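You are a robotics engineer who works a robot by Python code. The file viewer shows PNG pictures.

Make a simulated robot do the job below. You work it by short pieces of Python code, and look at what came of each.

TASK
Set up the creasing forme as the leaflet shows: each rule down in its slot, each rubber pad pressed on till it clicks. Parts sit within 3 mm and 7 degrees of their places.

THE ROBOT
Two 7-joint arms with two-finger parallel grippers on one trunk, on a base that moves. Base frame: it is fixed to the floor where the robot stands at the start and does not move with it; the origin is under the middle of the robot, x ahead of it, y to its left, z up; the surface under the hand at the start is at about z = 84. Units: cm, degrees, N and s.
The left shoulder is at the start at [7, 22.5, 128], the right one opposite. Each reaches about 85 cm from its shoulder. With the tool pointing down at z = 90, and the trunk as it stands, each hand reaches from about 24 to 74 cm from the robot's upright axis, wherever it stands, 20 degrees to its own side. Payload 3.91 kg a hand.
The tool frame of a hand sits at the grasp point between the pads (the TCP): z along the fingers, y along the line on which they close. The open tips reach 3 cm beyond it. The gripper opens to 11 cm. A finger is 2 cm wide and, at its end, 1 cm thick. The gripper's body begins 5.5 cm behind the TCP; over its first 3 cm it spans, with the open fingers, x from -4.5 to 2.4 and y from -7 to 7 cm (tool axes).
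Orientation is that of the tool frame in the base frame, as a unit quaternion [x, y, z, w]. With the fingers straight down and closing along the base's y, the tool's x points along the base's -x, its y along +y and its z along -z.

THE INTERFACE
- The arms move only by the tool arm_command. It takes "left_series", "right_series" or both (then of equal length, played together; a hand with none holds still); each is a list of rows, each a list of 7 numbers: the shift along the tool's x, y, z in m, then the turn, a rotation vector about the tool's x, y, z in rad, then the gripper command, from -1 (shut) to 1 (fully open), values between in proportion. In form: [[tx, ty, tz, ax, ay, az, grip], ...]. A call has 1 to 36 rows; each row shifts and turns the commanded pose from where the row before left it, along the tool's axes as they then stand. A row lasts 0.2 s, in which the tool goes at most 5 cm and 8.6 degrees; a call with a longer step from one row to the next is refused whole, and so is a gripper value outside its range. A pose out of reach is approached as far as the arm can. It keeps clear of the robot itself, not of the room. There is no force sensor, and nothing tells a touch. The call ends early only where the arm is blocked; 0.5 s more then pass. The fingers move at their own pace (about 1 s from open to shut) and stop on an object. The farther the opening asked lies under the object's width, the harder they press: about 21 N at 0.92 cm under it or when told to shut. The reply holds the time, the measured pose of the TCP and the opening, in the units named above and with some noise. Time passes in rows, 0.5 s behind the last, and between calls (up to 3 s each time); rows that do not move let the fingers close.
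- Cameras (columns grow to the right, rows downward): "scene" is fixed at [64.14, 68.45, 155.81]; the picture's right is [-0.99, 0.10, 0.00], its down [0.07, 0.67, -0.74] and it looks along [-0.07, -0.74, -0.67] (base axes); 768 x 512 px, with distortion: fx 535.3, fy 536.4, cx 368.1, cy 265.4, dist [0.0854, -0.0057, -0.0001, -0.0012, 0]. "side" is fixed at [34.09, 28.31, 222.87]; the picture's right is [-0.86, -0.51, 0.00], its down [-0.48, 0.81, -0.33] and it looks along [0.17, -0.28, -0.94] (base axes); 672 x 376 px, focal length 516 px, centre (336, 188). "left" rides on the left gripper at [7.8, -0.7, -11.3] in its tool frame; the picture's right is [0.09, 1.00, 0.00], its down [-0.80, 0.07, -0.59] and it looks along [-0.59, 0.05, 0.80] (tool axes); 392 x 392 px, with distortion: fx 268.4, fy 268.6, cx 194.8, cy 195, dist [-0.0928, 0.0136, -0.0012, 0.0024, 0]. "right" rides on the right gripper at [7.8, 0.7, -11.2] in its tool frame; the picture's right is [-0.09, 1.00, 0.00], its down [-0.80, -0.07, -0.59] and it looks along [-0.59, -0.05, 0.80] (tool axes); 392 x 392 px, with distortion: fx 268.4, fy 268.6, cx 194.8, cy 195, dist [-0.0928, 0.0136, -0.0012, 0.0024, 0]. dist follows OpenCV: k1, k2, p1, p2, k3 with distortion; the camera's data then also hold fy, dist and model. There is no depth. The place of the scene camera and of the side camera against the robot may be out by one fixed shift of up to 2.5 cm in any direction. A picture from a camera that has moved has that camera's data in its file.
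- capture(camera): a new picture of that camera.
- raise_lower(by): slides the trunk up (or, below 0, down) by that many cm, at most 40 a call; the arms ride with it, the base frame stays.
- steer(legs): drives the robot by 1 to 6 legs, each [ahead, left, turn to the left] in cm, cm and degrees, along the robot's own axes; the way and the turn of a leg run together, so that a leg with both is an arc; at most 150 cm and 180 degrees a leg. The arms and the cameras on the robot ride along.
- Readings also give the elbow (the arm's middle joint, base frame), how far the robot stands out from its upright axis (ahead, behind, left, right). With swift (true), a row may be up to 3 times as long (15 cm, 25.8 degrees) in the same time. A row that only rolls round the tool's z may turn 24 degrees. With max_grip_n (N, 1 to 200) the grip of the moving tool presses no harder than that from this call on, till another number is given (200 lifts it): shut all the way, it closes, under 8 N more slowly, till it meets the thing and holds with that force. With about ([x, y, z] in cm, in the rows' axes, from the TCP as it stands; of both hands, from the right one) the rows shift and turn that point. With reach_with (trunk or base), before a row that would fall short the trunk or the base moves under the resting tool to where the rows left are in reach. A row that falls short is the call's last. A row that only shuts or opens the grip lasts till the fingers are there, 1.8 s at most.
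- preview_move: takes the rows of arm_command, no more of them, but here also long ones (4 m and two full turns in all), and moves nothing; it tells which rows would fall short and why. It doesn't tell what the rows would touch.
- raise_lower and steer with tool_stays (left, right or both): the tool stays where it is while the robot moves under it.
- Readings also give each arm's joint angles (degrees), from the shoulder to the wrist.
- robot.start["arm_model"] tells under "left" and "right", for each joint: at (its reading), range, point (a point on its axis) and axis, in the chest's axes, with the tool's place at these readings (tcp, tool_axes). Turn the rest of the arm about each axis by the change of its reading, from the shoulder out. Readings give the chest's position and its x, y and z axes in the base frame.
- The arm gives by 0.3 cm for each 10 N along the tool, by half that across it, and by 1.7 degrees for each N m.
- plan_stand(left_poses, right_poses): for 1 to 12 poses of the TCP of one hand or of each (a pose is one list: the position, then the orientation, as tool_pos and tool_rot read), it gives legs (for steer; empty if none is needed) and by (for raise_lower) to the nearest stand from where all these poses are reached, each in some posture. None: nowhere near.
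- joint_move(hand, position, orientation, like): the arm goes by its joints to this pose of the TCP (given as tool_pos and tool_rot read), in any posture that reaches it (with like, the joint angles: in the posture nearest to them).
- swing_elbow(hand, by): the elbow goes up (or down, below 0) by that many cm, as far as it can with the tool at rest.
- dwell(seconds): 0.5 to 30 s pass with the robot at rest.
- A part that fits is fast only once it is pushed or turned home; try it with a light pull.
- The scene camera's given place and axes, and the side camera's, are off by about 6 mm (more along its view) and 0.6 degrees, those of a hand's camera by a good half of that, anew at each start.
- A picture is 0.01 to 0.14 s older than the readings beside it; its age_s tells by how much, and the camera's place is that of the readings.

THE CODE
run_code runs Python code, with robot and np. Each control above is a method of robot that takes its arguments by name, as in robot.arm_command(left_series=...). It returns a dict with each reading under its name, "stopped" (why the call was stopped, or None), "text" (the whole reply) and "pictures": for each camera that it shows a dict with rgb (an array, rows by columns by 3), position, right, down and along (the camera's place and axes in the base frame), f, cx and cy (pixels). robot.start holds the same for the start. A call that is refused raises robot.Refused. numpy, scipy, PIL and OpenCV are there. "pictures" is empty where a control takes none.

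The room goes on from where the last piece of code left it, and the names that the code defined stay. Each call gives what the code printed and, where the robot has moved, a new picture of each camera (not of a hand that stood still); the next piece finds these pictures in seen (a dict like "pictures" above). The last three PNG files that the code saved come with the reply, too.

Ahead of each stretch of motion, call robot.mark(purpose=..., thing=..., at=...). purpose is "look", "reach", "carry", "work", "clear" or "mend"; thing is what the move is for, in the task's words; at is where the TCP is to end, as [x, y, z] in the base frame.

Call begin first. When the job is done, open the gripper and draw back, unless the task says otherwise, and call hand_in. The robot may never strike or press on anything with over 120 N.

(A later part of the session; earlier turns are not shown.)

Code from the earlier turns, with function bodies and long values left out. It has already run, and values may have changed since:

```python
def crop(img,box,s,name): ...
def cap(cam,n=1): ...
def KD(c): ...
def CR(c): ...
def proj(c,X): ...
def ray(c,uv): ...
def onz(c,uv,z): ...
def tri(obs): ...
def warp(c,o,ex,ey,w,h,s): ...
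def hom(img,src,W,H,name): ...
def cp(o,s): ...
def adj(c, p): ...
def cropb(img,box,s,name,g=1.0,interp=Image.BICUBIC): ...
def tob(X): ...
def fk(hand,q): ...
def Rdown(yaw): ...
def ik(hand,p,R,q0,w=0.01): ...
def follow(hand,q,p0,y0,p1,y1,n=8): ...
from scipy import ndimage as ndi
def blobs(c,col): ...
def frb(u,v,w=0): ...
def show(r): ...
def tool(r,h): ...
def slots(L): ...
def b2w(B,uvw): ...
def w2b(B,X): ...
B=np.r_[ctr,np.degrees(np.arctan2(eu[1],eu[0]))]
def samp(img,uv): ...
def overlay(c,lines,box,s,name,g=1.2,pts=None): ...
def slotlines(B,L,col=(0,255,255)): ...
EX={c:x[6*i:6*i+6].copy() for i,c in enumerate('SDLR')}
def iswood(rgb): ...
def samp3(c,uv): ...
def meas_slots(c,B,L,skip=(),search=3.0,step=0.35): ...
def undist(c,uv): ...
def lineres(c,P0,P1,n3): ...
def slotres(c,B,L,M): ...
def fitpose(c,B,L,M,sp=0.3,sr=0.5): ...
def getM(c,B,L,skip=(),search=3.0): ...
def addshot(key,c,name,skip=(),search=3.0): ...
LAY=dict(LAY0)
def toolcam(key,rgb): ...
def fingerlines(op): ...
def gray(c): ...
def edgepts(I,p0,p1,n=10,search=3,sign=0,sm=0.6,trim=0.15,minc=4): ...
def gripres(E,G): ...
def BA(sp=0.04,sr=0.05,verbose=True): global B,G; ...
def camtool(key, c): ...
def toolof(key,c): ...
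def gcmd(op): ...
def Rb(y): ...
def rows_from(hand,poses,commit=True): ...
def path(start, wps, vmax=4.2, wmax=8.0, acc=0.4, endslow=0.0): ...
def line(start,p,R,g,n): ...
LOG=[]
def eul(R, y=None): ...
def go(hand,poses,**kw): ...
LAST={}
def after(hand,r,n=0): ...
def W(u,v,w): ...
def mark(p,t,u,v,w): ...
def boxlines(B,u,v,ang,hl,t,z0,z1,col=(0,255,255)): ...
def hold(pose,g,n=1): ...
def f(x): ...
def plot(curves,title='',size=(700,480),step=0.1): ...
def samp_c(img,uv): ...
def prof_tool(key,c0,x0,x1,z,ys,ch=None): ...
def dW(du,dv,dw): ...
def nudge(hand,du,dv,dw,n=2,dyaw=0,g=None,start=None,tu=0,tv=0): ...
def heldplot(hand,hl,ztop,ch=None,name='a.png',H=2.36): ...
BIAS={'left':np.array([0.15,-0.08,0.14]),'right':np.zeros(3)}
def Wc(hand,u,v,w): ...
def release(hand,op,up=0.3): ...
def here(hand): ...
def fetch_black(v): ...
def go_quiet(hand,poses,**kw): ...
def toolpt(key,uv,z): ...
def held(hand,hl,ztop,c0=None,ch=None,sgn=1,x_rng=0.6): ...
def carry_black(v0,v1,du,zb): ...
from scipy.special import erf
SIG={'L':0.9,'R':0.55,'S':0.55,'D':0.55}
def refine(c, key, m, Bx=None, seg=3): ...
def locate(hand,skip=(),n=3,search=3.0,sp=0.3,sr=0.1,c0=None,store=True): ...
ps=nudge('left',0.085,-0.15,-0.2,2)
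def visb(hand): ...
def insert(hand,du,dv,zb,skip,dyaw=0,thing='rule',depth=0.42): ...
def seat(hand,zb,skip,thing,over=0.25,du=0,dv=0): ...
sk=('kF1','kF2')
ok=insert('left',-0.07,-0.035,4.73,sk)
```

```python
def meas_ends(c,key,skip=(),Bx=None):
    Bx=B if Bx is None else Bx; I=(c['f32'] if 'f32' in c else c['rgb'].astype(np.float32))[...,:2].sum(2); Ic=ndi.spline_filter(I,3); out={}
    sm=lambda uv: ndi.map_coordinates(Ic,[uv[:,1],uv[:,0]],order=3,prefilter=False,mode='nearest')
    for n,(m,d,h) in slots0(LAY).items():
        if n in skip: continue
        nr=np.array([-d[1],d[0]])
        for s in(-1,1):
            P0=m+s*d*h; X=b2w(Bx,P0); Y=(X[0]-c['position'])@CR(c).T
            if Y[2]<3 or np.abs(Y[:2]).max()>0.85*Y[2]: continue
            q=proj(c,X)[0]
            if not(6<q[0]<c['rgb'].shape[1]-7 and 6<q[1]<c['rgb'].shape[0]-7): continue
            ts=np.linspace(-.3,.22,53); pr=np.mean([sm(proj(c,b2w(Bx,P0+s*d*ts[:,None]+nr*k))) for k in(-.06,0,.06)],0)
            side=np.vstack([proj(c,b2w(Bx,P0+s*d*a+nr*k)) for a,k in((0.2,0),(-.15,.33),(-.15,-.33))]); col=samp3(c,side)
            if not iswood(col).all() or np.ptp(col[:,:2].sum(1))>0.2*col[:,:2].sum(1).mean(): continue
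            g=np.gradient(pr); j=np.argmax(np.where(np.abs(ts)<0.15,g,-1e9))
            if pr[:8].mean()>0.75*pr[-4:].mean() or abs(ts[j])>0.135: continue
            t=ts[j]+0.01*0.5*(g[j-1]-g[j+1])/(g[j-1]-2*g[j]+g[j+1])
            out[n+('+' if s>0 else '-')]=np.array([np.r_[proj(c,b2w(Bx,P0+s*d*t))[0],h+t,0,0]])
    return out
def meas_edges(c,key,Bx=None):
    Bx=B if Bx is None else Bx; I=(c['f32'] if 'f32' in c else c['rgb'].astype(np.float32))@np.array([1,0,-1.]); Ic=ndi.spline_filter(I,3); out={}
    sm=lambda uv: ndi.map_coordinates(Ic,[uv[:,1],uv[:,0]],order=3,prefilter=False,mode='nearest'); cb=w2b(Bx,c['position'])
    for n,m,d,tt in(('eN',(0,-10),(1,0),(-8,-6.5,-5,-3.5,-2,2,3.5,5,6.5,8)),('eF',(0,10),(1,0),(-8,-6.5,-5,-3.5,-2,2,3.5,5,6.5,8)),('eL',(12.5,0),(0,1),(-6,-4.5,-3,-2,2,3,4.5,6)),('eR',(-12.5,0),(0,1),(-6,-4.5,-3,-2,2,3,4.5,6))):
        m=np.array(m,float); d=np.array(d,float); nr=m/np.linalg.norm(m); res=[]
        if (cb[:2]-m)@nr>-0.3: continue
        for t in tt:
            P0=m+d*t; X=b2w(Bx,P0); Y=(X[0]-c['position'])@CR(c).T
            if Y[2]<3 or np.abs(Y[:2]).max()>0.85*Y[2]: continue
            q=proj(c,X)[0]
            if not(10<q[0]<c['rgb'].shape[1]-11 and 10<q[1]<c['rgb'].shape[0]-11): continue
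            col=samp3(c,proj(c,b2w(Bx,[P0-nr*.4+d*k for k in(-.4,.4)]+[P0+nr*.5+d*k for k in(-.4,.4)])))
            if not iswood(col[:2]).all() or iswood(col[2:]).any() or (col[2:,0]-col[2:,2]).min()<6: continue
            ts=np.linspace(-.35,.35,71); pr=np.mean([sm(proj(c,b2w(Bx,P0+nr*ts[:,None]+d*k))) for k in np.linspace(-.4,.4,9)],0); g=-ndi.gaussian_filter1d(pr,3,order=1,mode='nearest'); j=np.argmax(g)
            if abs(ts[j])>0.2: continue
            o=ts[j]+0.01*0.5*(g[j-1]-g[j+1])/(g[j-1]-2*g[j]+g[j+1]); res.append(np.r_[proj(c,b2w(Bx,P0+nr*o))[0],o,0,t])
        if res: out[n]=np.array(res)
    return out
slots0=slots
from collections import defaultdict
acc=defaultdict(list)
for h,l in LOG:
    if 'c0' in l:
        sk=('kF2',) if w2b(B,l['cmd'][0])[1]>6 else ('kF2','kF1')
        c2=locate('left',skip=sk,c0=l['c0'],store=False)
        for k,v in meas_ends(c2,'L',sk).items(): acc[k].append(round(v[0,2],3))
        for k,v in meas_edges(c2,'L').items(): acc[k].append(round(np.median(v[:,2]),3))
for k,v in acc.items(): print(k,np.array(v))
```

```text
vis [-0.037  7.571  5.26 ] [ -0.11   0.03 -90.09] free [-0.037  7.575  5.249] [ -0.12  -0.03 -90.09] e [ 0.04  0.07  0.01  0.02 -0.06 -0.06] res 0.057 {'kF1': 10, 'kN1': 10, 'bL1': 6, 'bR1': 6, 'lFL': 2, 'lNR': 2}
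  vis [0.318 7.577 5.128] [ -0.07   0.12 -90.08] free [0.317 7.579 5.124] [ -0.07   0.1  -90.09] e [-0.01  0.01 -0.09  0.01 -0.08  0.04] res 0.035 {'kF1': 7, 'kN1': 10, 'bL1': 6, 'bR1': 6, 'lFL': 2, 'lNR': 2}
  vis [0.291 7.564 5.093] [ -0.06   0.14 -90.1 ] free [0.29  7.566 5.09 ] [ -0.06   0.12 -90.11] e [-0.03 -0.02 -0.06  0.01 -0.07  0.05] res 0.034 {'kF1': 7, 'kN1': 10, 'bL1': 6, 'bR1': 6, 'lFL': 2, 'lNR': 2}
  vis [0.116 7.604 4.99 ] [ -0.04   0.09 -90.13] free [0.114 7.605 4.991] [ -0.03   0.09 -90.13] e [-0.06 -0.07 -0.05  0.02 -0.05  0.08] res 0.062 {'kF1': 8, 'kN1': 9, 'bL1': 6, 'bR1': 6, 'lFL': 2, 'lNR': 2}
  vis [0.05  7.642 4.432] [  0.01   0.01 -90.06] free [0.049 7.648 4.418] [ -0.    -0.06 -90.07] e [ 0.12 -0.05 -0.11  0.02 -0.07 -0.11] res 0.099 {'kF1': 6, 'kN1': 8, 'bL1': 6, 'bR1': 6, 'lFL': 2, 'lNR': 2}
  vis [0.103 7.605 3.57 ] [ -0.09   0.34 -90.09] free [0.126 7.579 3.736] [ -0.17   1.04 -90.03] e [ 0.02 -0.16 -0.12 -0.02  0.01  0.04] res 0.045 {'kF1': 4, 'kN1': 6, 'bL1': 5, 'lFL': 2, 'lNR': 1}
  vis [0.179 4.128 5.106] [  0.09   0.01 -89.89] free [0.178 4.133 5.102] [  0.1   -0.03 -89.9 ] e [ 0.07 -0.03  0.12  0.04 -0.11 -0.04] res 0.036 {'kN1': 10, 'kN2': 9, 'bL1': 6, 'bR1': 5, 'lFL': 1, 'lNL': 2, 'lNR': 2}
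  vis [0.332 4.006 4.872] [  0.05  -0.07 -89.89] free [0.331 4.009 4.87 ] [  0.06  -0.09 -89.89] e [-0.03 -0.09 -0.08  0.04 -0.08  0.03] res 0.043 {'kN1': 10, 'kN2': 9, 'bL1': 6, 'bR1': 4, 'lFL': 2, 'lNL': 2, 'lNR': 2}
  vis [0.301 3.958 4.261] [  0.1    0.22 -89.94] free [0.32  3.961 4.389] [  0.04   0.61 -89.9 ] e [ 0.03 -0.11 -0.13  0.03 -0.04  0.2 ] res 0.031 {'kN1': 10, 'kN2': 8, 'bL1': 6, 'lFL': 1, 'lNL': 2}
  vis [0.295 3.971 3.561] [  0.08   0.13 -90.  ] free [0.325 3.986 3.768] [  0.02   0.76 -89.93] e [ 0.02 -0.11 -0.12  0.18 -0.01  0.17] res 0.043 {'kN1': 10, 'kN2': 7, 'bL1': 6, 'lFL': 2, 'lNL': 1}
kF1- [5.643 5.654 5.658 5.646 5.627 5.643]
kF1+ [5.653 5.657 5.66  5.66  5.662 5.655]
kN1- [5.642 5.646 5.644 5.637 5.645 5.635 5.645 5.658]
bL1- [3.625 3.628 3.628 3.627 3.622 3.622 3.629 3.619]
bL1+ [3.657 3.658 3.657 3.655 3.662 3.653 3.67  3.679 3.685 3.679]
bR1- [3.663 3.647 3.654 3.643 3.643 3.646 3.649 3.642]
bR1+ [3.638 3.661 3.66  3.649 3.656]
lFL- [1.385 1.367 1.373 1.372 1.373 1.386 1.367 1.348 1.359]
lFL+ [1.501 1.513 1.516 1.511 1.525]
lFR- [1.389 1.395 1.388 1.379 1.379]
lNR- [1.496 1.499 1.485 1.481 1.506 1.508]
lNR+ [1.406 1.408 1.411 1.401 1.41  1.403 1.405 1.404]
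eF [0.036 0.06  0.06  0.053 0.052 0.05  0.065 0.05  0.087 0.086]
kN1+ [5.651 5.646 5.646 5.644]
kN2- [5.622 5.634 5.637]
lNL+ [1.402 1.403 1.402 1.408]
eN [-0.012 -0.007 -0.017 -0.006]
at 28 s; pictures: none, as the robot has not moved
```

```python
LAY=dict(v1=4.0,v2=7.6,u1=6.0,u2=9.6,hk=5.65,hb=3.65,vc=6.0,hl=1.45)
def alllines(L):
    S=dict(slots0(L))
    for n,(m,d,h) in slots0(L).items():
        for s,ch in((1,'+'),(-1,'-')): S[n+ch]=(m+s*d*h,np.array([-d[1],d[0]]),0.12)
    S.update(eN=(np.array([0,-10.]),np.array([1.,0]),8),eF=(np.array([0,10.]),np.array([1.,0]),8),eL=(np.array([12.5,0]),np.array([0,1.]),6),eR=(np.array([-12.5,0]),np.array([0,1.]),6))
    return S
AL=alllines(LAY)
def slotres(c,B,L,M):
    r=[]
    for n,n3 in M.items():
        m,d,h=AL[n]; E=b2w(B,[m-d*h,m+d*h]); r.append(lineres(c,E[0],E[1],n3)*min(1,np.sqrt(4/len(n3)))*(0.3 if n[0]=='e' else 1))
    return np.concatenate(r) if r else np.zeros(0)
def locate(hand,skip=(),n=3,search=3.0,sp=0.3,sr=0.1,c0=None,store=True):
    key=hand[0].upper(); c0=c0 or cap(hand,n); c=adj(c0,EX[key]); M,m,c2=getM(c,B,LAY,skip,search)
    m=refine(c2,key,m); M={k:undist(c,v[:,:2]) for k,v in m.items()}
    for it in range(2):
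        if M: c2=adj(c,fitpose(c,B,LAY,M,sp,sr))
        m.update(meas_ends(c2,key,skip)); m.update(meas_edges(c2,key)); M={k:undist(c,v[:,:2]) for k,v in m.items()}
    e=fitpose(c,B,LAY,M,sp,sr); c2=adj(c,e); ef=fitpose(c,B,LAY,M,2,2)
    p,R=camtool(key,c2); pf,Rf=camtool(key,adj(c,ef))
    print('  vis',w2b(B,p).round(3),eul(R).round(2),'free',w2b(B,pf).round(3),eul(Rf).round(2),'e',e.round(2),'res',np.std(slotres(c2,B,LAY,M)).round(3),' '.join(k+(str(len(v)).join('()') if k[-1] not in '+-' else '') for k,v in M.items()))
    if store: LAST[hand].update(c0=c0,c2=c2,M=M,m=m,vis=(p,R),visf=(pf,Rf),cf=adj(c,ef),skip=skip)
    return c2
for h,l in LOG:
    if 'c0' in l: locate('left',skip=('kF2',) if w2b(B,l['cmd'][0])[1]>6 else ('kF2','kF1'),c0=l['c0'],store=False)
BIAS['left']=np.array([0.2,0.0,0.17])
r=fetch_black(-0.5)
c0=cap('left',3); held('left',5.5,2.37,c0)
```

```text
vis [-0.036  7.567  5.265] [ -0.1    0.04 -90.07] free [-0.037  7.569  5.261] [ -0.09   0.02 -90.07] e [ 0.03  0.07  0.01  0.03 -0.04 -0.06] res 0.098 kF1(10) kN1(10) bL1(6) bR1(6) lFL(2) lNR(2) kF1- kF1+ kN1- kN1+ bL1- bL1+ bR1- bR1+ lFL- lFL+ lFR- lNR- lNR+ eF(2)
  vis [0.323 7.566 5.117] [ -0.12   0.12 -90.05] free [0.323 7.567 5.113] [ -0.13   0.11 -90.05] e [-0.03 -0.02 -0.08 -0.04 -0.06  0.02] res 0.108 kF1(9) kN1(10) bL1(6) bR1(6) lFL(2) lNR(2) kF1- kF1+ kN1- kN1+ bL1- bL1+ bR1- bR1+ lFL- lFR- lNR- lNR+ eF(3)
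  vis [0.294 7.558 5.07 ] [ -0.12   0.08 -90.08] free [0.294 7.56  5.064] [ -0.13   0.06 -90.08] e [-0.02 -0.05 -0.05 -0.04 -0.11 -0.  ] res 0.11 kF1(7) kN1(10) bL1(6) bR1(6) lFL(2) lNR(2) kF1- kF1+ kN1- bL1- bL1+ bR1- bR1+ lFL- lFL+ lFR- lNR- lNR+ eF(4)
  vis [0.12  7.597 4.969] [ -0.11   0.05 -90.1 ] free [0.121 7.598 4.964] [ -0.12   0.03 -90.1 ] e [-0.06 -0.1  -0.04 -0.04 -0.08  0.03] res 0.119 kF1(8) kN1(9) bL1(6) bR1(6) lFL(2) lNR(2) kF1- kF1+ kN1- bL1- bL1+ bR1- bR1+ lFL- lFL+ lFR- lNR- lNR+ eF(4)
  vis [0.055 7.626 4.426] [ -0.08   0.06 -90.04] free [0.056 7.628 4.415] [ -0.11   0.02 -90.04] e [ 0.09 -0.08 -0.11 -0.08 -0.02 -0.1 ] res 0.119 kF1(6) kN1(8) bL1(6) bR1(6) lFL(2) lNR(2) kF1- kF1+ kN1- bL1+ bR1- bR1+ lFL- lFL+ lFR- lNR+ eF(3)
  vis [0.111 7.595 3.533] [ -0.28   0.28 -90.05] free [0.115 7.593 3.526] [ -0.38   0.28 -90.05] e [ 0.02 -0.23 -0.1  -0.2  -0.03 -0.04] res 0.099 kF1(4) kN1(6) bL1(5) lFL(2) lNR(1) kF1- kF1+ kN1- bL1+ lFL- lFL+ eF(4)
  vis [0.191 4.118 5.078] [ -0.04  -0.03 -89.84] free [0.192 4.121 5.07 ] [ -0.06  -0.07 -89.84] e [ 0.06 -0.08  0.14 -0.09 -0.12 -0.11] res 0.098 kN1(10) kN2(9) bL1(6) bR1(5) lFL(1) lNL(2) lNR(2) kN1- kN1+ kN2- bL1- bL1+ bR1- lNL+ lNR- lNR+ eN(2) eF(9)
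  vis [0.344 3.989 4.84 ] [ -0.11  -0.08 -89.82] free [0.345 3.991 4.836] [ -0.12  -0.11 -89.82] e [-0.05 -0.15 -0.07 -0.11 -0.06 -0.04] res 0.094 kN1(10) kN2(9) bL1(6) bR1(4) lFL(2) lNL(2) lNR(2) kN1- kN1+ kN2- bL1- bL1+ bR1- lFL- lNL+ lNR- lNR+ eN(2) eF(9)
  vis [0.305 3.943 4.182] [ -0.01   0.03 -89.89] free [0.305 3.944 4.18 ] [ -0.03   0.02 -89.89] e [ 0.05 -0.19 -0.07 -0.07 -0.17  0.04] res 0.096 kN1(10) kN2(8) bL1(6) lFL(1) lNL(2) kN1- kN1+ kN2- bL1- bL1+ bR1- lFL- lNL+ lNR- lNR+ eN(2) eF(8)
  vis [0.288 3.953 3.481] [  0.09  -0.07 -89.98] free [0.279 3.957 3.465] [  0.2   -0.15 -90.02] e [ 0.03 -0.15 -0.05  0.21 -0.16  0.05] res 0.101 kN1(10) kN2(6) bL1(6) lFL(1) lNL(1) kN1+ bL1- bL1+ lFL- lNL+ eN(1) eF(8)
  (t 29.2 open 0.83 stopped None [-0.04  3.82  3.44] )
left t=33.2 rows=17 stopped=None open=0.09 q=[98.2, 53.4, -123.7, 98.8, -62.3, 0.7, 44.1] chest z=127.94
  cmd [29.8  -0.5   2.99] [  0.    0.  -89.9]  read [29.906 -0.594  3.024] [  0.07  -0.09 -89.91]  camrd [29.922 -0.606  3.128] [ -0.04  -0.08 -89.91]
  held y edges [-0.04 -0.03 -0.04 -0.04] [0.195 0.195 0.195 0.195] mid [0.078 0.082 0.078 0.078] end cands [(np.float64(5.535), 220), (np.float64(5.84), 174), (np.float64(5.99), 97)]
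at 33 s; pictures: scene, left, side
```

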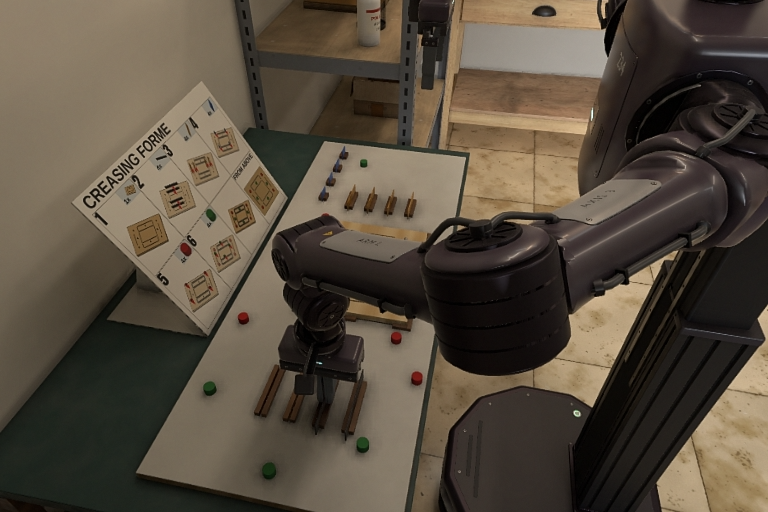

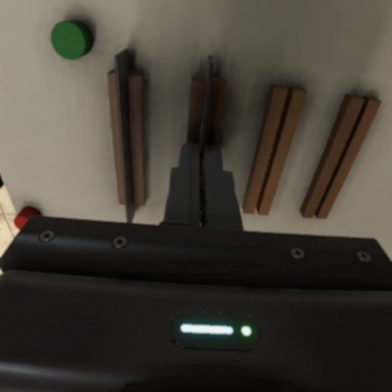

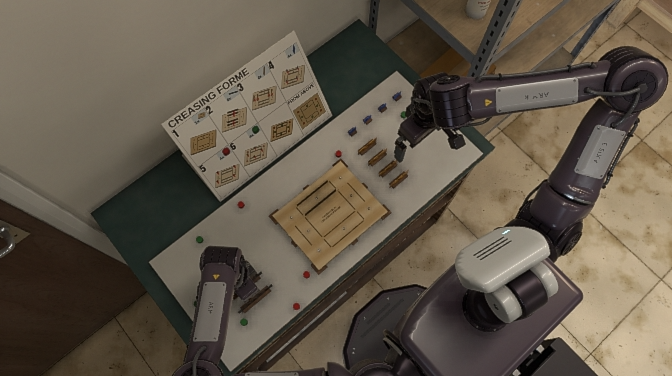

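```python
BIAS['left']=np.array([0.12,0.04,0.19])
r=carry_black(-0.5,-4.025,0.06,4.68)
sk=('kF1','kF2','kN1')
c2=locate('left',skip=sk); held('left',5.5,2.32); heldplot('left',5.5,2.32)
```

```text
left t=36.4 rows=16 stopped=None open=0.08 q=[92.3, 10.2, -111.4, 93.3, -68.8, 0.9, 83.0] chest z=128.0
  cmd [-0.06  -4.065  4.79 ] [  0.    0.  -89.9]  read [ 0.085 -4.085  4.944] [  0.09   0.07 -89.91]  camrd [ 0.012 -3.987  4.787] [  0.19  -0.07 -89.84]
  vis [ 0.099 -3.94   4.886] [ -0.09  -0.06 -89.94] free [ 0.103 -3.94   4.884] [ -0.13  -0.06 -89.95] e [ 0.07 -0.07 -0.13 -0.28 -0.08  0.07] res 0.111 kN2(5) bL1(6) bR1(2) lFL(1) lNL(2) lFR(1) lNR(1) kN2- kN2+ bL1+ bR1+ lFL- lNL- lNL+ lFR+ lNR- eN(8) eF(4)
  held y edges [-0.065 -0.06  -0.06  -0.055] [0.12  0.12  0.13  0.115] mid [0.027 0.03  0.035 0.03 ] end cands [(np.float64(5.55), 211), (np.float64(5.73), 108), (np.float64(5.83), 140), (np.float64(5.96), 102)]
at 36 s; pictures: scene, left, side, a.png
```

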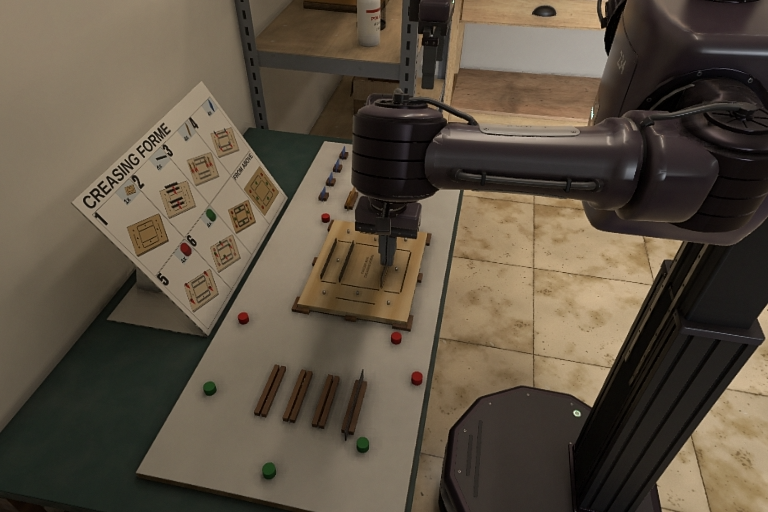

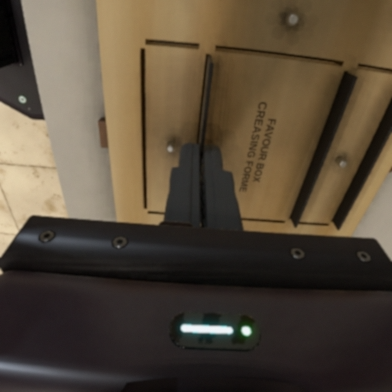

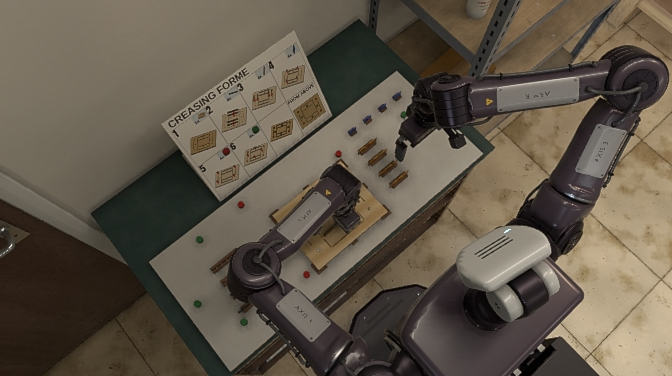

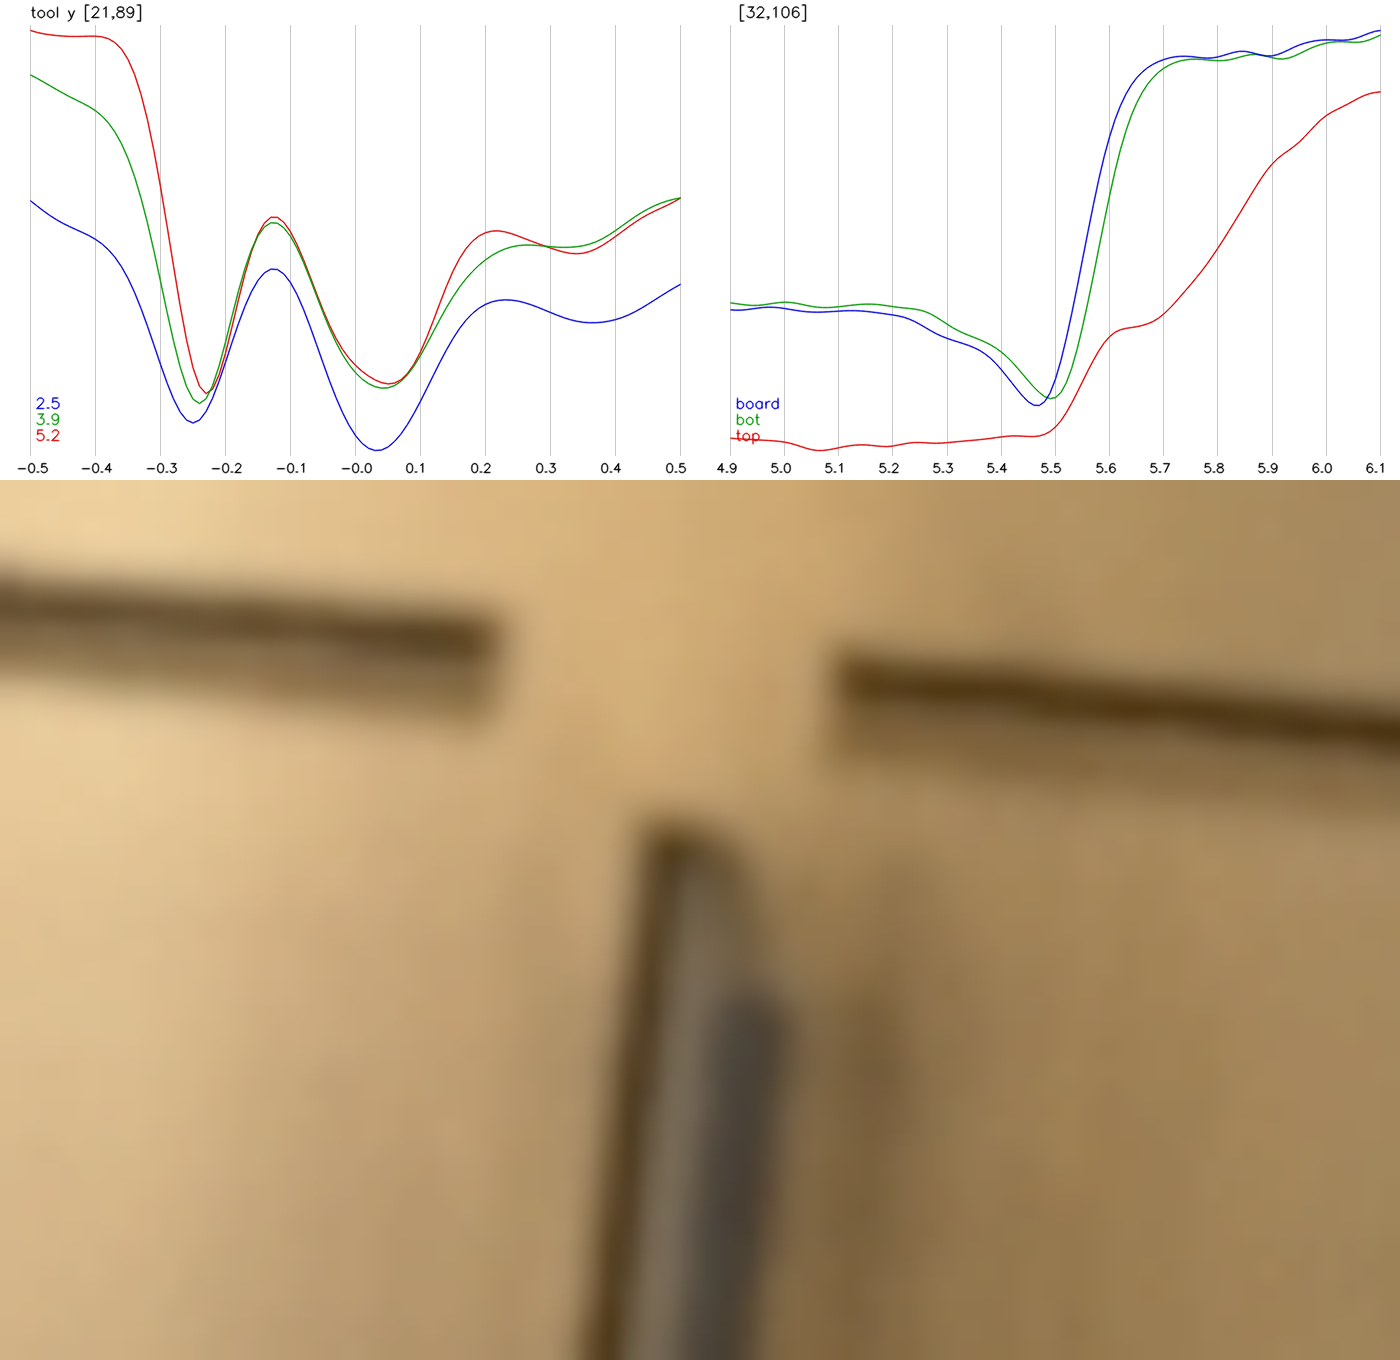

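```python
ok=insert('left',-0.04,-0.085,4.68,sk); held('left',5.5,2.32)
if ok: seat('left',4.68,sk,'black rule'); held('left',5.5,2.32)
heldplot('left',5.5,2.32)
```

```text
left t=37.7 rows=5 stopped=None open=0.08 q=[91.5, 9.8, -111.8, 92.8, -68.4, 0.2, 82.8] chest z=128.0
  cmd [-0.1   -4.15   4.114] [  0.    0.  -89.9]  read [-0.092 -4.173  4.224] [  0.16  -0.03 -89.91]  camrd [-0.11  -4.057  4.227] [  0.13   0.11 -89.79]
  vis [ 0.023 -4.047  4.271] [  0.02   0.   -89.94] free [ 0.027 -4.039  4.277] [ -0.02  -0.07 -89.96] e [ 0.07 -0.1  -0.11 -0.1  -0.18  0.06] res 0.152 kN2(10) bL1(6) bR1(3) lFL(1) lNL(2) lFR(2) kN2- kN2+ bL1- bL1+ bR1+ lFL- lNL- lNL+ lFR+ lNR- eN(7) eF(2)
  depth 0.409
  held y edges [-0.06  -0.05  -0.055 -0.05 ] [0.13  0.13  0.125 0.12 ] mid [0.035 0.04  0.035 0.035] end cands [(np.float64(5.175), 66), (np.float64(5.56), 167), (np.float64(5.885), 325)]
left t=38.5 rows=3 stopped=None open=0.08 q=[90.5, 9.6, -112.4, 92.0, -67.5, -0.5, 82.3] chest z=128.01
  cmd [-0.1   -4.15   3.073] [  0.    0.  -89.9]  read [-0.115 -4.334  3.404] [  0.09   0.07 -89.91]  camrd [-0.066 -4.101  3.377] [  0.05   0.03 -90.01]
  vis [ 0.06  -4.063  3.346] [  0.07   0.1  -90.05] free [ 0.057 -4.07   3.336] [  0.1    0.18 -90.05] e [ 0.04 -0.11 -0.05  0.01  0.03  0.07] res 0.097 kN2(10) bL1(6) lNL(2) kN2+ bL1- bL1+ lFL- lNL- lNL+ eN(7) eF(1)
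  seated depth 1.334
  held y edges [-0.125 -0.055 -0.065 -0.06 ] [0.13  0.125 0.13  0.14 ] mid [0.003 0.035 0.032 0.04 ] end cands [(np.float64(5.54), 124), (np.float64(5.735), 365)]
at 39 s; pictures: scene, left, side, a.png
```

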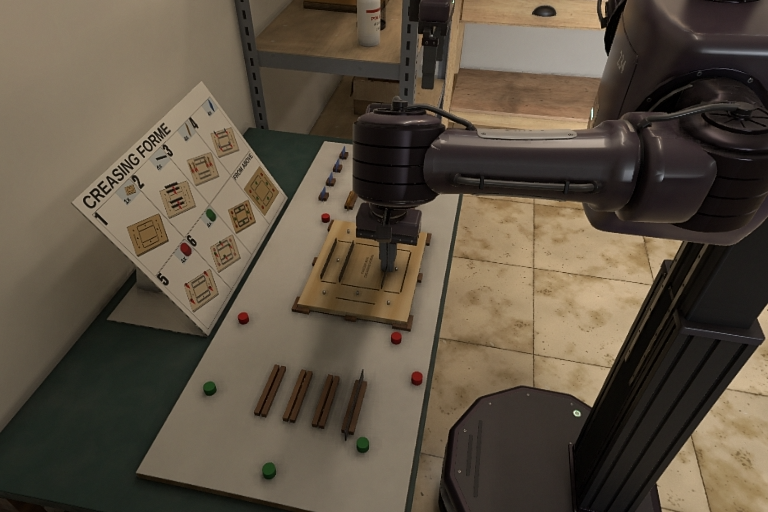

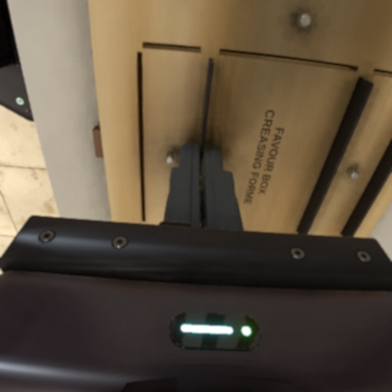

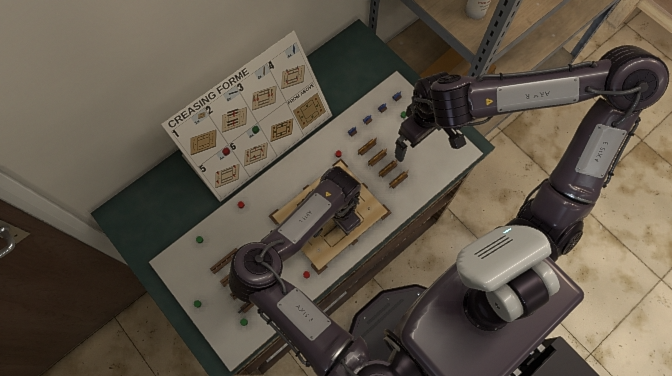

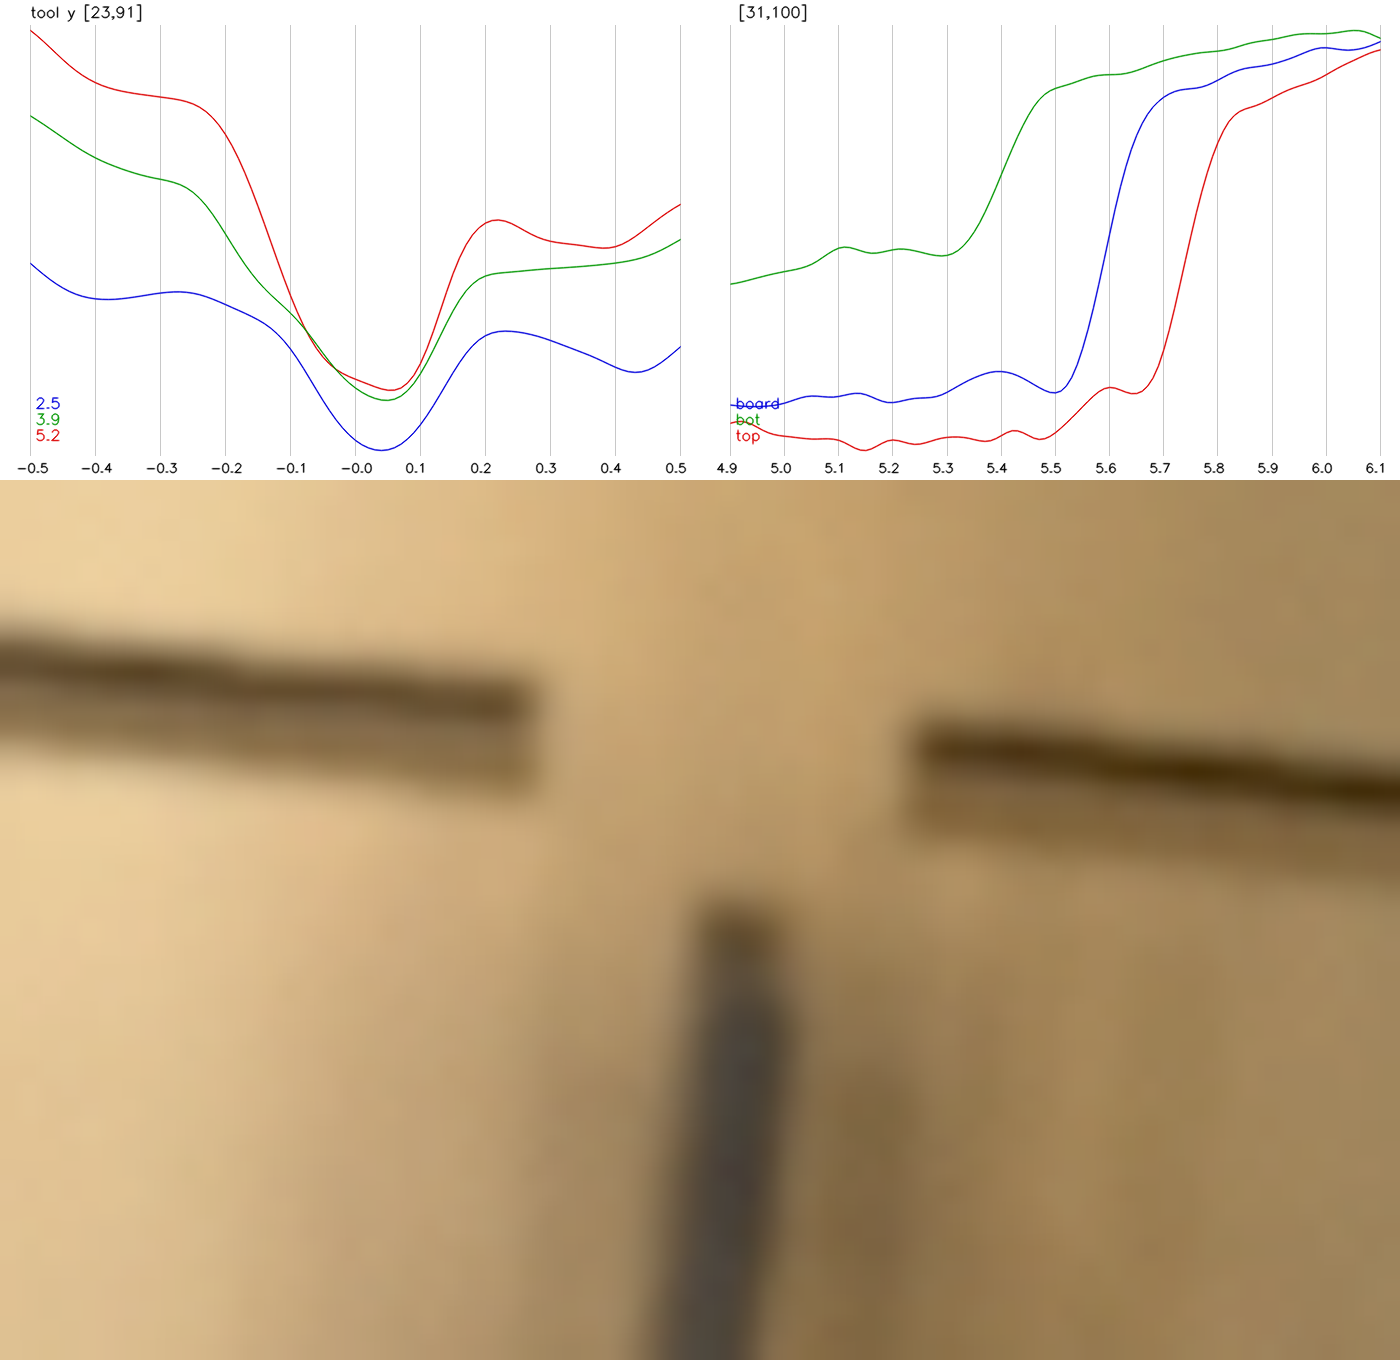

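```python
BIAS['left']=np.array([0.17,0.02,0.12])
r=fetch_black(-5.0)
c0=cap('left',3); held('left',5.5,2.3,c0)
```

```text
(t 39.2 open 0.77 stopped None [-0.17 -4.35  3.44] )
left t=43.9 rows=17 stopped=None open=0.12 q=[97.6, 60.4, -122.1, 108.6, -64.5, -4.5, 46.2] chest z=127.63
  cmd [29.83 -5.02  3.04] [  0.    0.  -89.9]  read [29.735 -5.074  3.094] [  0.     0.   -89.91]  camrd [29.854 -5.001  3.282] [  0.02   0.09 -89.91]
  held y edges [-0.055 -0.045 -0.055 -0.055] [0.1   0.12  0.135 0.195] mid [0.022 0.037 0.04  0.07 ] end cands [(np.float64(5.45), 198), (np.float64(5.65), 100), (np.float64(5.735), 121), (np.float64(5.85), 98), (np.float64(5.925), 93), (np.float64(6.02), 48)]
at 44 s; pictures: scene, left, side
```

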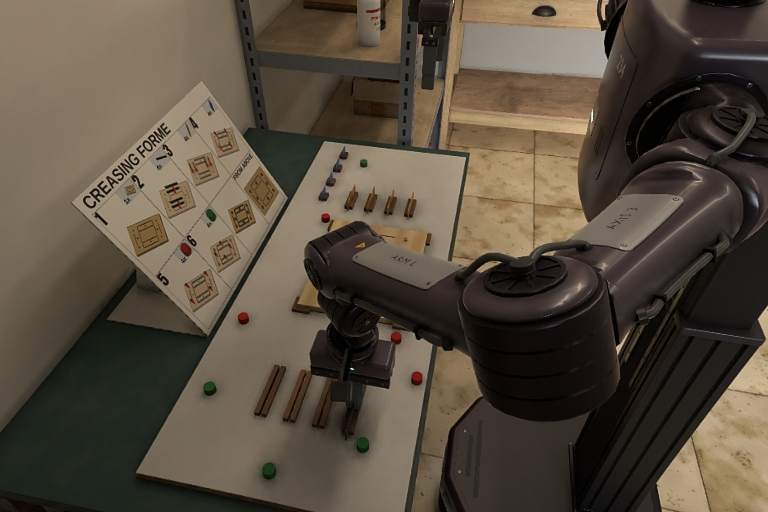

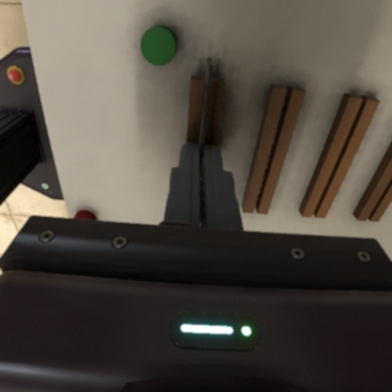

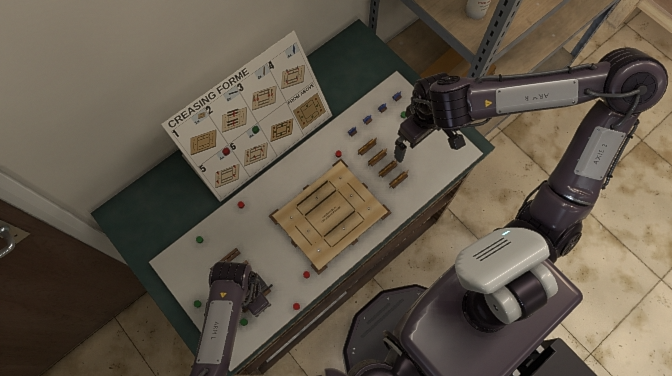

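```python
BIAS['left']=np.array([0.15,0.11,0.13])
r=carry_black(-5.0,-7.63,0.15,4.68)
sk=('kF1','kF2','kN1','kN2')
c2=locate('left',skip=sk); held('left',5.5,2.32); heldplot('left',5.5,2.32)
```

```text
left t=48.0 rows=16 stopped=None open=0.12 q=[89.7, 12.0, -108.4, 100.1, -71.8, -3.7, 87.6] chest z=127.92
  cmd [ 0.   -7.74  4.85] [  0.    0.  -89.9]  read [-0.067 -7.727  4.924] [  0.16  -0.03 -89.91]  camrd [ 0.103 -7.716  4.965] [  0.07   0.12 -89.92]
  vis [ 0.081 -7.738  4.851] [  0.07   0.01 -89.92] free [ 0.086 -7.788  4.885] [  0.09  -0.22 -89.97] e [-0.   -0.05  0.1   0.01 -0.09 -0.07] res 0.061 bL1(5) bR1(6) lNL(2) lFR(1)
  held y edges [-0.07  -0.07  -0.065 -0.06 ] [0.12  0.13  0.145 0.125] mid [0.025 0.03  0.04  0.032] end cands [(np.float64(5.445), 183), (np.float64(5.645), 79), (np.float64(5.725), 134), (np.float64(5.92), 88)]
at 48 s; pictures: scene, left, side, a.png
```

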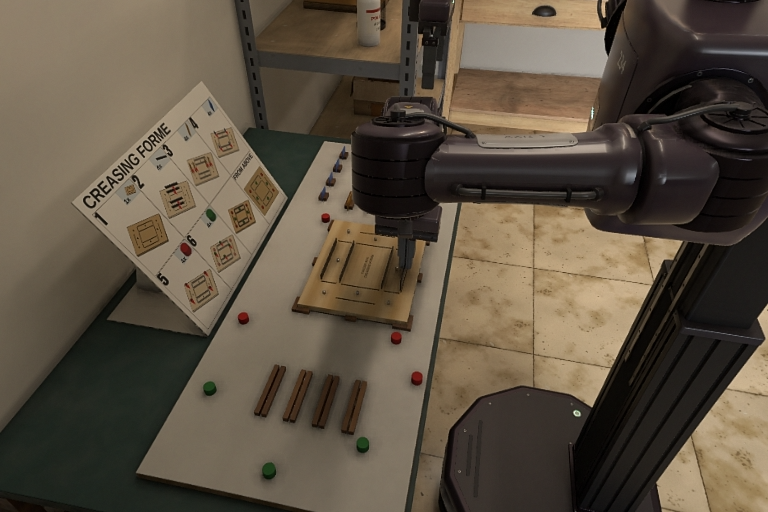

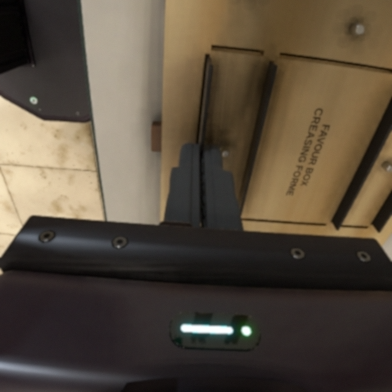

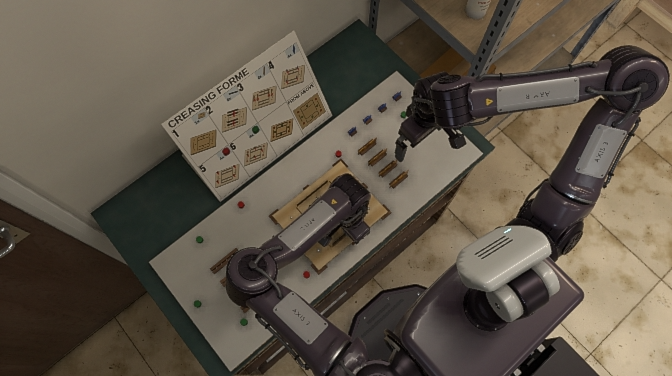

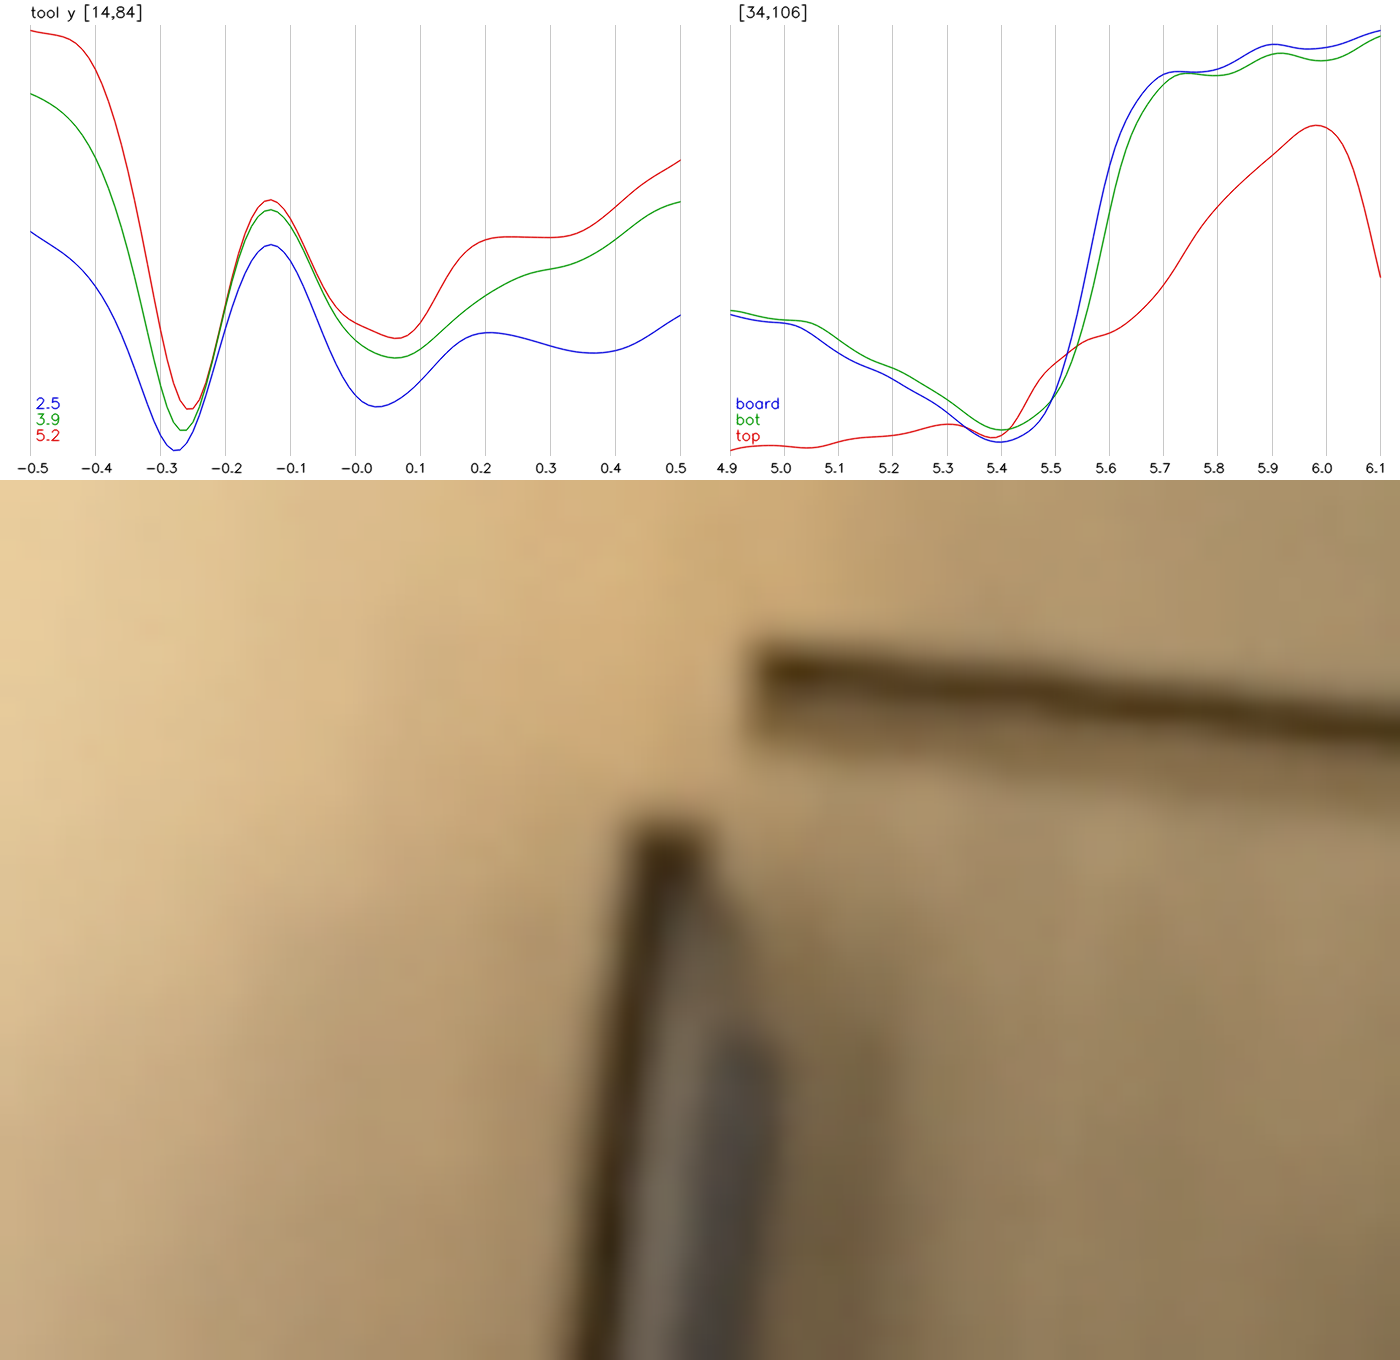

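```python
def locate(hand,skip=(),n=3,search=3.5,sp=0.3,sr=0.1,c0=None,store=True):
    key=hand[0].upper(); c0=c0 or cap(hand,n); c=adj(c0,EX[key]); M,m,c2=getM(c,B,LAY,skip,search)
    best=(-1,None)
    for du,dv in [(0,0),(0,.15),(0,-.15),(.15,0),(-.15,0),(0,.3),(0,-.3),(.3,0),(-.3,0)]:
        cc=dict(c2); cc['position']=c2['position']+dW(du,dv,0); e=meas_ends(cc,key,skip)
        if len(e)>best[0]+0.5: best=(len(e),e)
    m.update(best[1]); M={k:undist(c,v[:,:2]) for k,v in m.items()}; c2=adj(c,fitpose(c,B,LAY,M,sp,sr))
    m=refine(c2,key,meas_slots(c2,B,LAY,skip,1.5))
    for it in range(2):
        m.update(meas_ends(c2,key,skip)); m.update(meas_edges(c2,key)); M={k:undist(c,v[:,:2]) for k,v in m.items()}
        e=fitpose(c,B,LAY,M,sp,sr); c2=adj(c,e)
    ef=fitpose(c,B,LAY,M,2,2)
    p,R=camtool(key,c2); pf,Rf=camtool(key,adj(c,ef))
    print('  vis',w2b(B,p).round(3),eul(R).round(2),'free',w2b(B,pf).round(3),eul(Rf).round(2),'e',e.round(2),'res',np.std(slotres(c2,B,LAY,M)).round(3),' '.join(k+(str(len(v)).join('()') if k[-1] not in '+-' else '') for k,v in M.items()))
    if store: LAST[hand].update(c0=c0,c2=c2,M=M,m=m,vis=(p,R),visf=(pf,Rf),cf=adj(c,ef),skip=skip)
    return c2
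c2=locate('left',skip=sk,c0=LAST['left']['c0'])
overlay(c2,slotlines(B,LAY),(130,20,392,240),5,'a.png',1.3,pts=np.vstack([v[:,:2] for v in LAST['left']['m'].values()]))
```

```text
vis [ 0.076 -7.51   4.846] [  0.05   0.06 -89.86] free [ 0.08  -7.502  4.847] [ -0.02   0.   -89.84] e [ 0.21 -0.04  0.12 -0.01 -0.01 -0.09] res 0.082 bL1(5) bR1(6) lNL(1) lFR(1) bL1- bR1+ lNL- lNL+ lFR+ eN(7)
at 48 s; pictures: a.png
```

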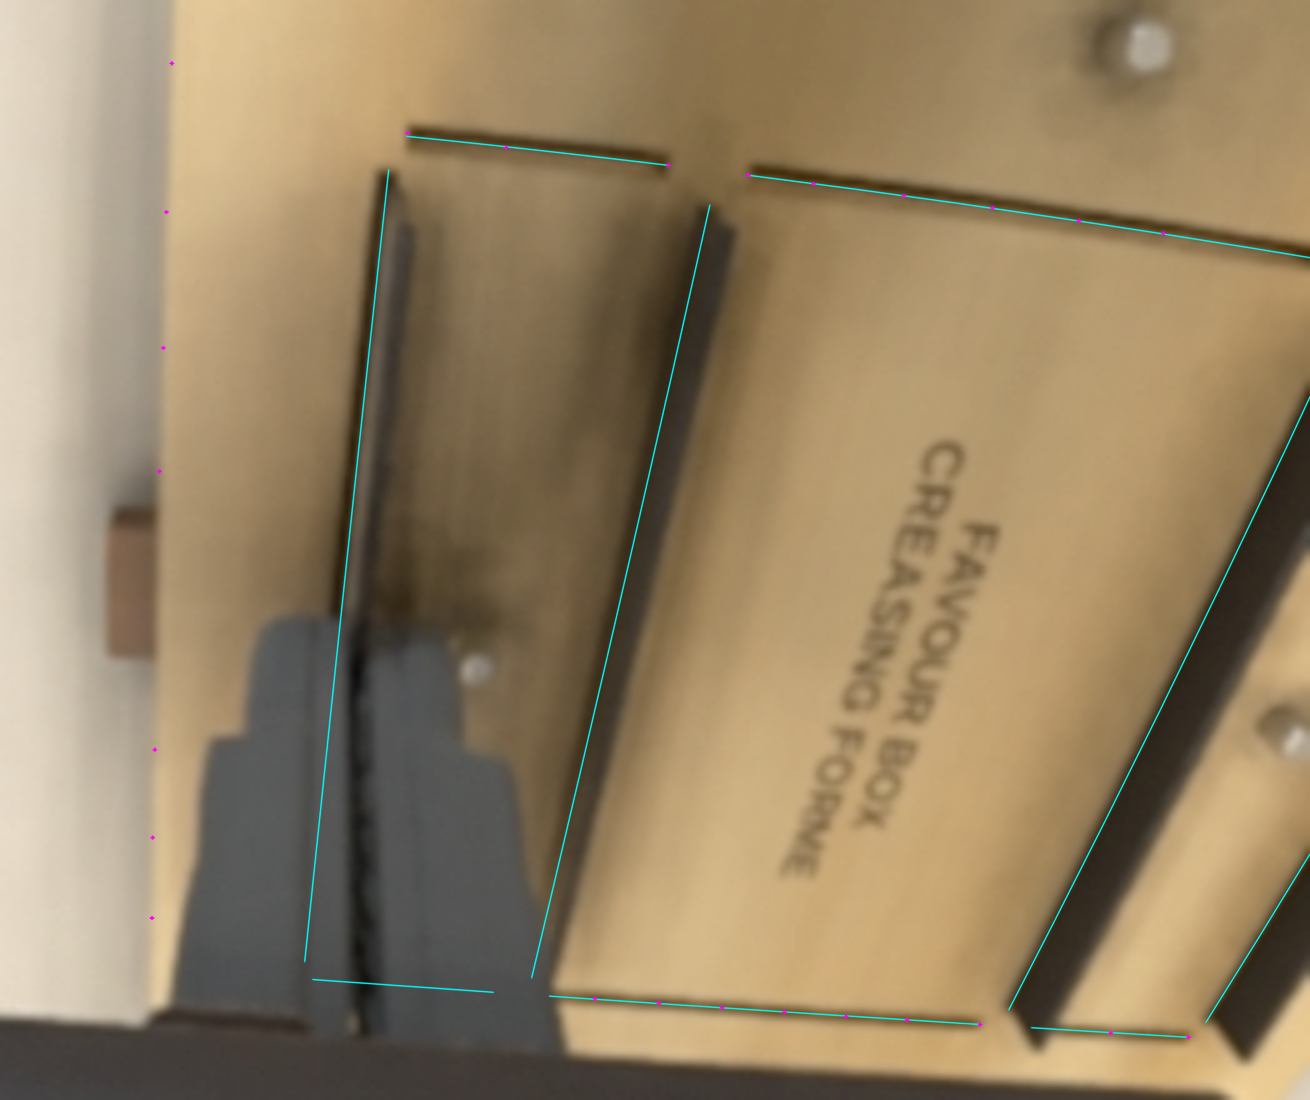

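```python
def insert(hand,du,dv,zb,skip,dyaw=0,thing='rule',depth=0.42):
    w=visb(hand)[2]; gap=w-zb
    a=nudge(hand,du,dv,-max(0,gap-0.14),2,dyaw=dyaw); a+=nudge(hand,0,0,-(min(gap,0.14)+depth+0.05),3,start=a[-1])
    go(hand,a); locate(hand,skip=skip,n=2); w2=visb(hand)[2]; print('  depth',round(zb-w2,3))
    return zb-w2>depth-0.14
ok=insert('left',0.07,-0.125,4.66,sk,dyaw=-0.1); held('left',5.5,2.32)
if ok: seat('left',4.64,sk,'black rule',over=0.3); held('left',5.5,2.32)
heldplot('left',5.5,2.32)
```

```text
left t=49.3 rows=5 stopped=None open=0.12 q=[89.2, 12.0, -108.7, 100.3, -71.4, -4.5, 87.7] chest z=127.94
  cmd [ 0.07  -7.865  4.194] [  0.   0. -90.]  read [ 0.049 -7.914  4.624] [  0.03   0.16 -89.91]  camrd [ 0.097 -7.779  4.482] [ -0.03   0.36 -89.85]
  vis [ 0.176 -7.734  4.476] [ -0.05   0.27 -89.86] free [ 0.182 -7.725  4.476] [ -0.13   0.21 -89.86] e [ 0.07 -0.07 -0.04 -0.01 -0.08 -0.05] res 0.055 bL1(5) bR1(6) lNL(2) lFR(1) bL1- bR1+ lNL+ lFR+ eN(6)
  depth 0.184
  held y edges [-0.085 -0.065 -0.06  -0.065] [0.125 0.14  0.145 0.13 ] mid [0.02  0.038 0.043 0.032] end cands [(np.float64(5.445), 133), (np.float64(5.78), 538)]
at 49 s; pictures: scene, left, side, a.png
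```

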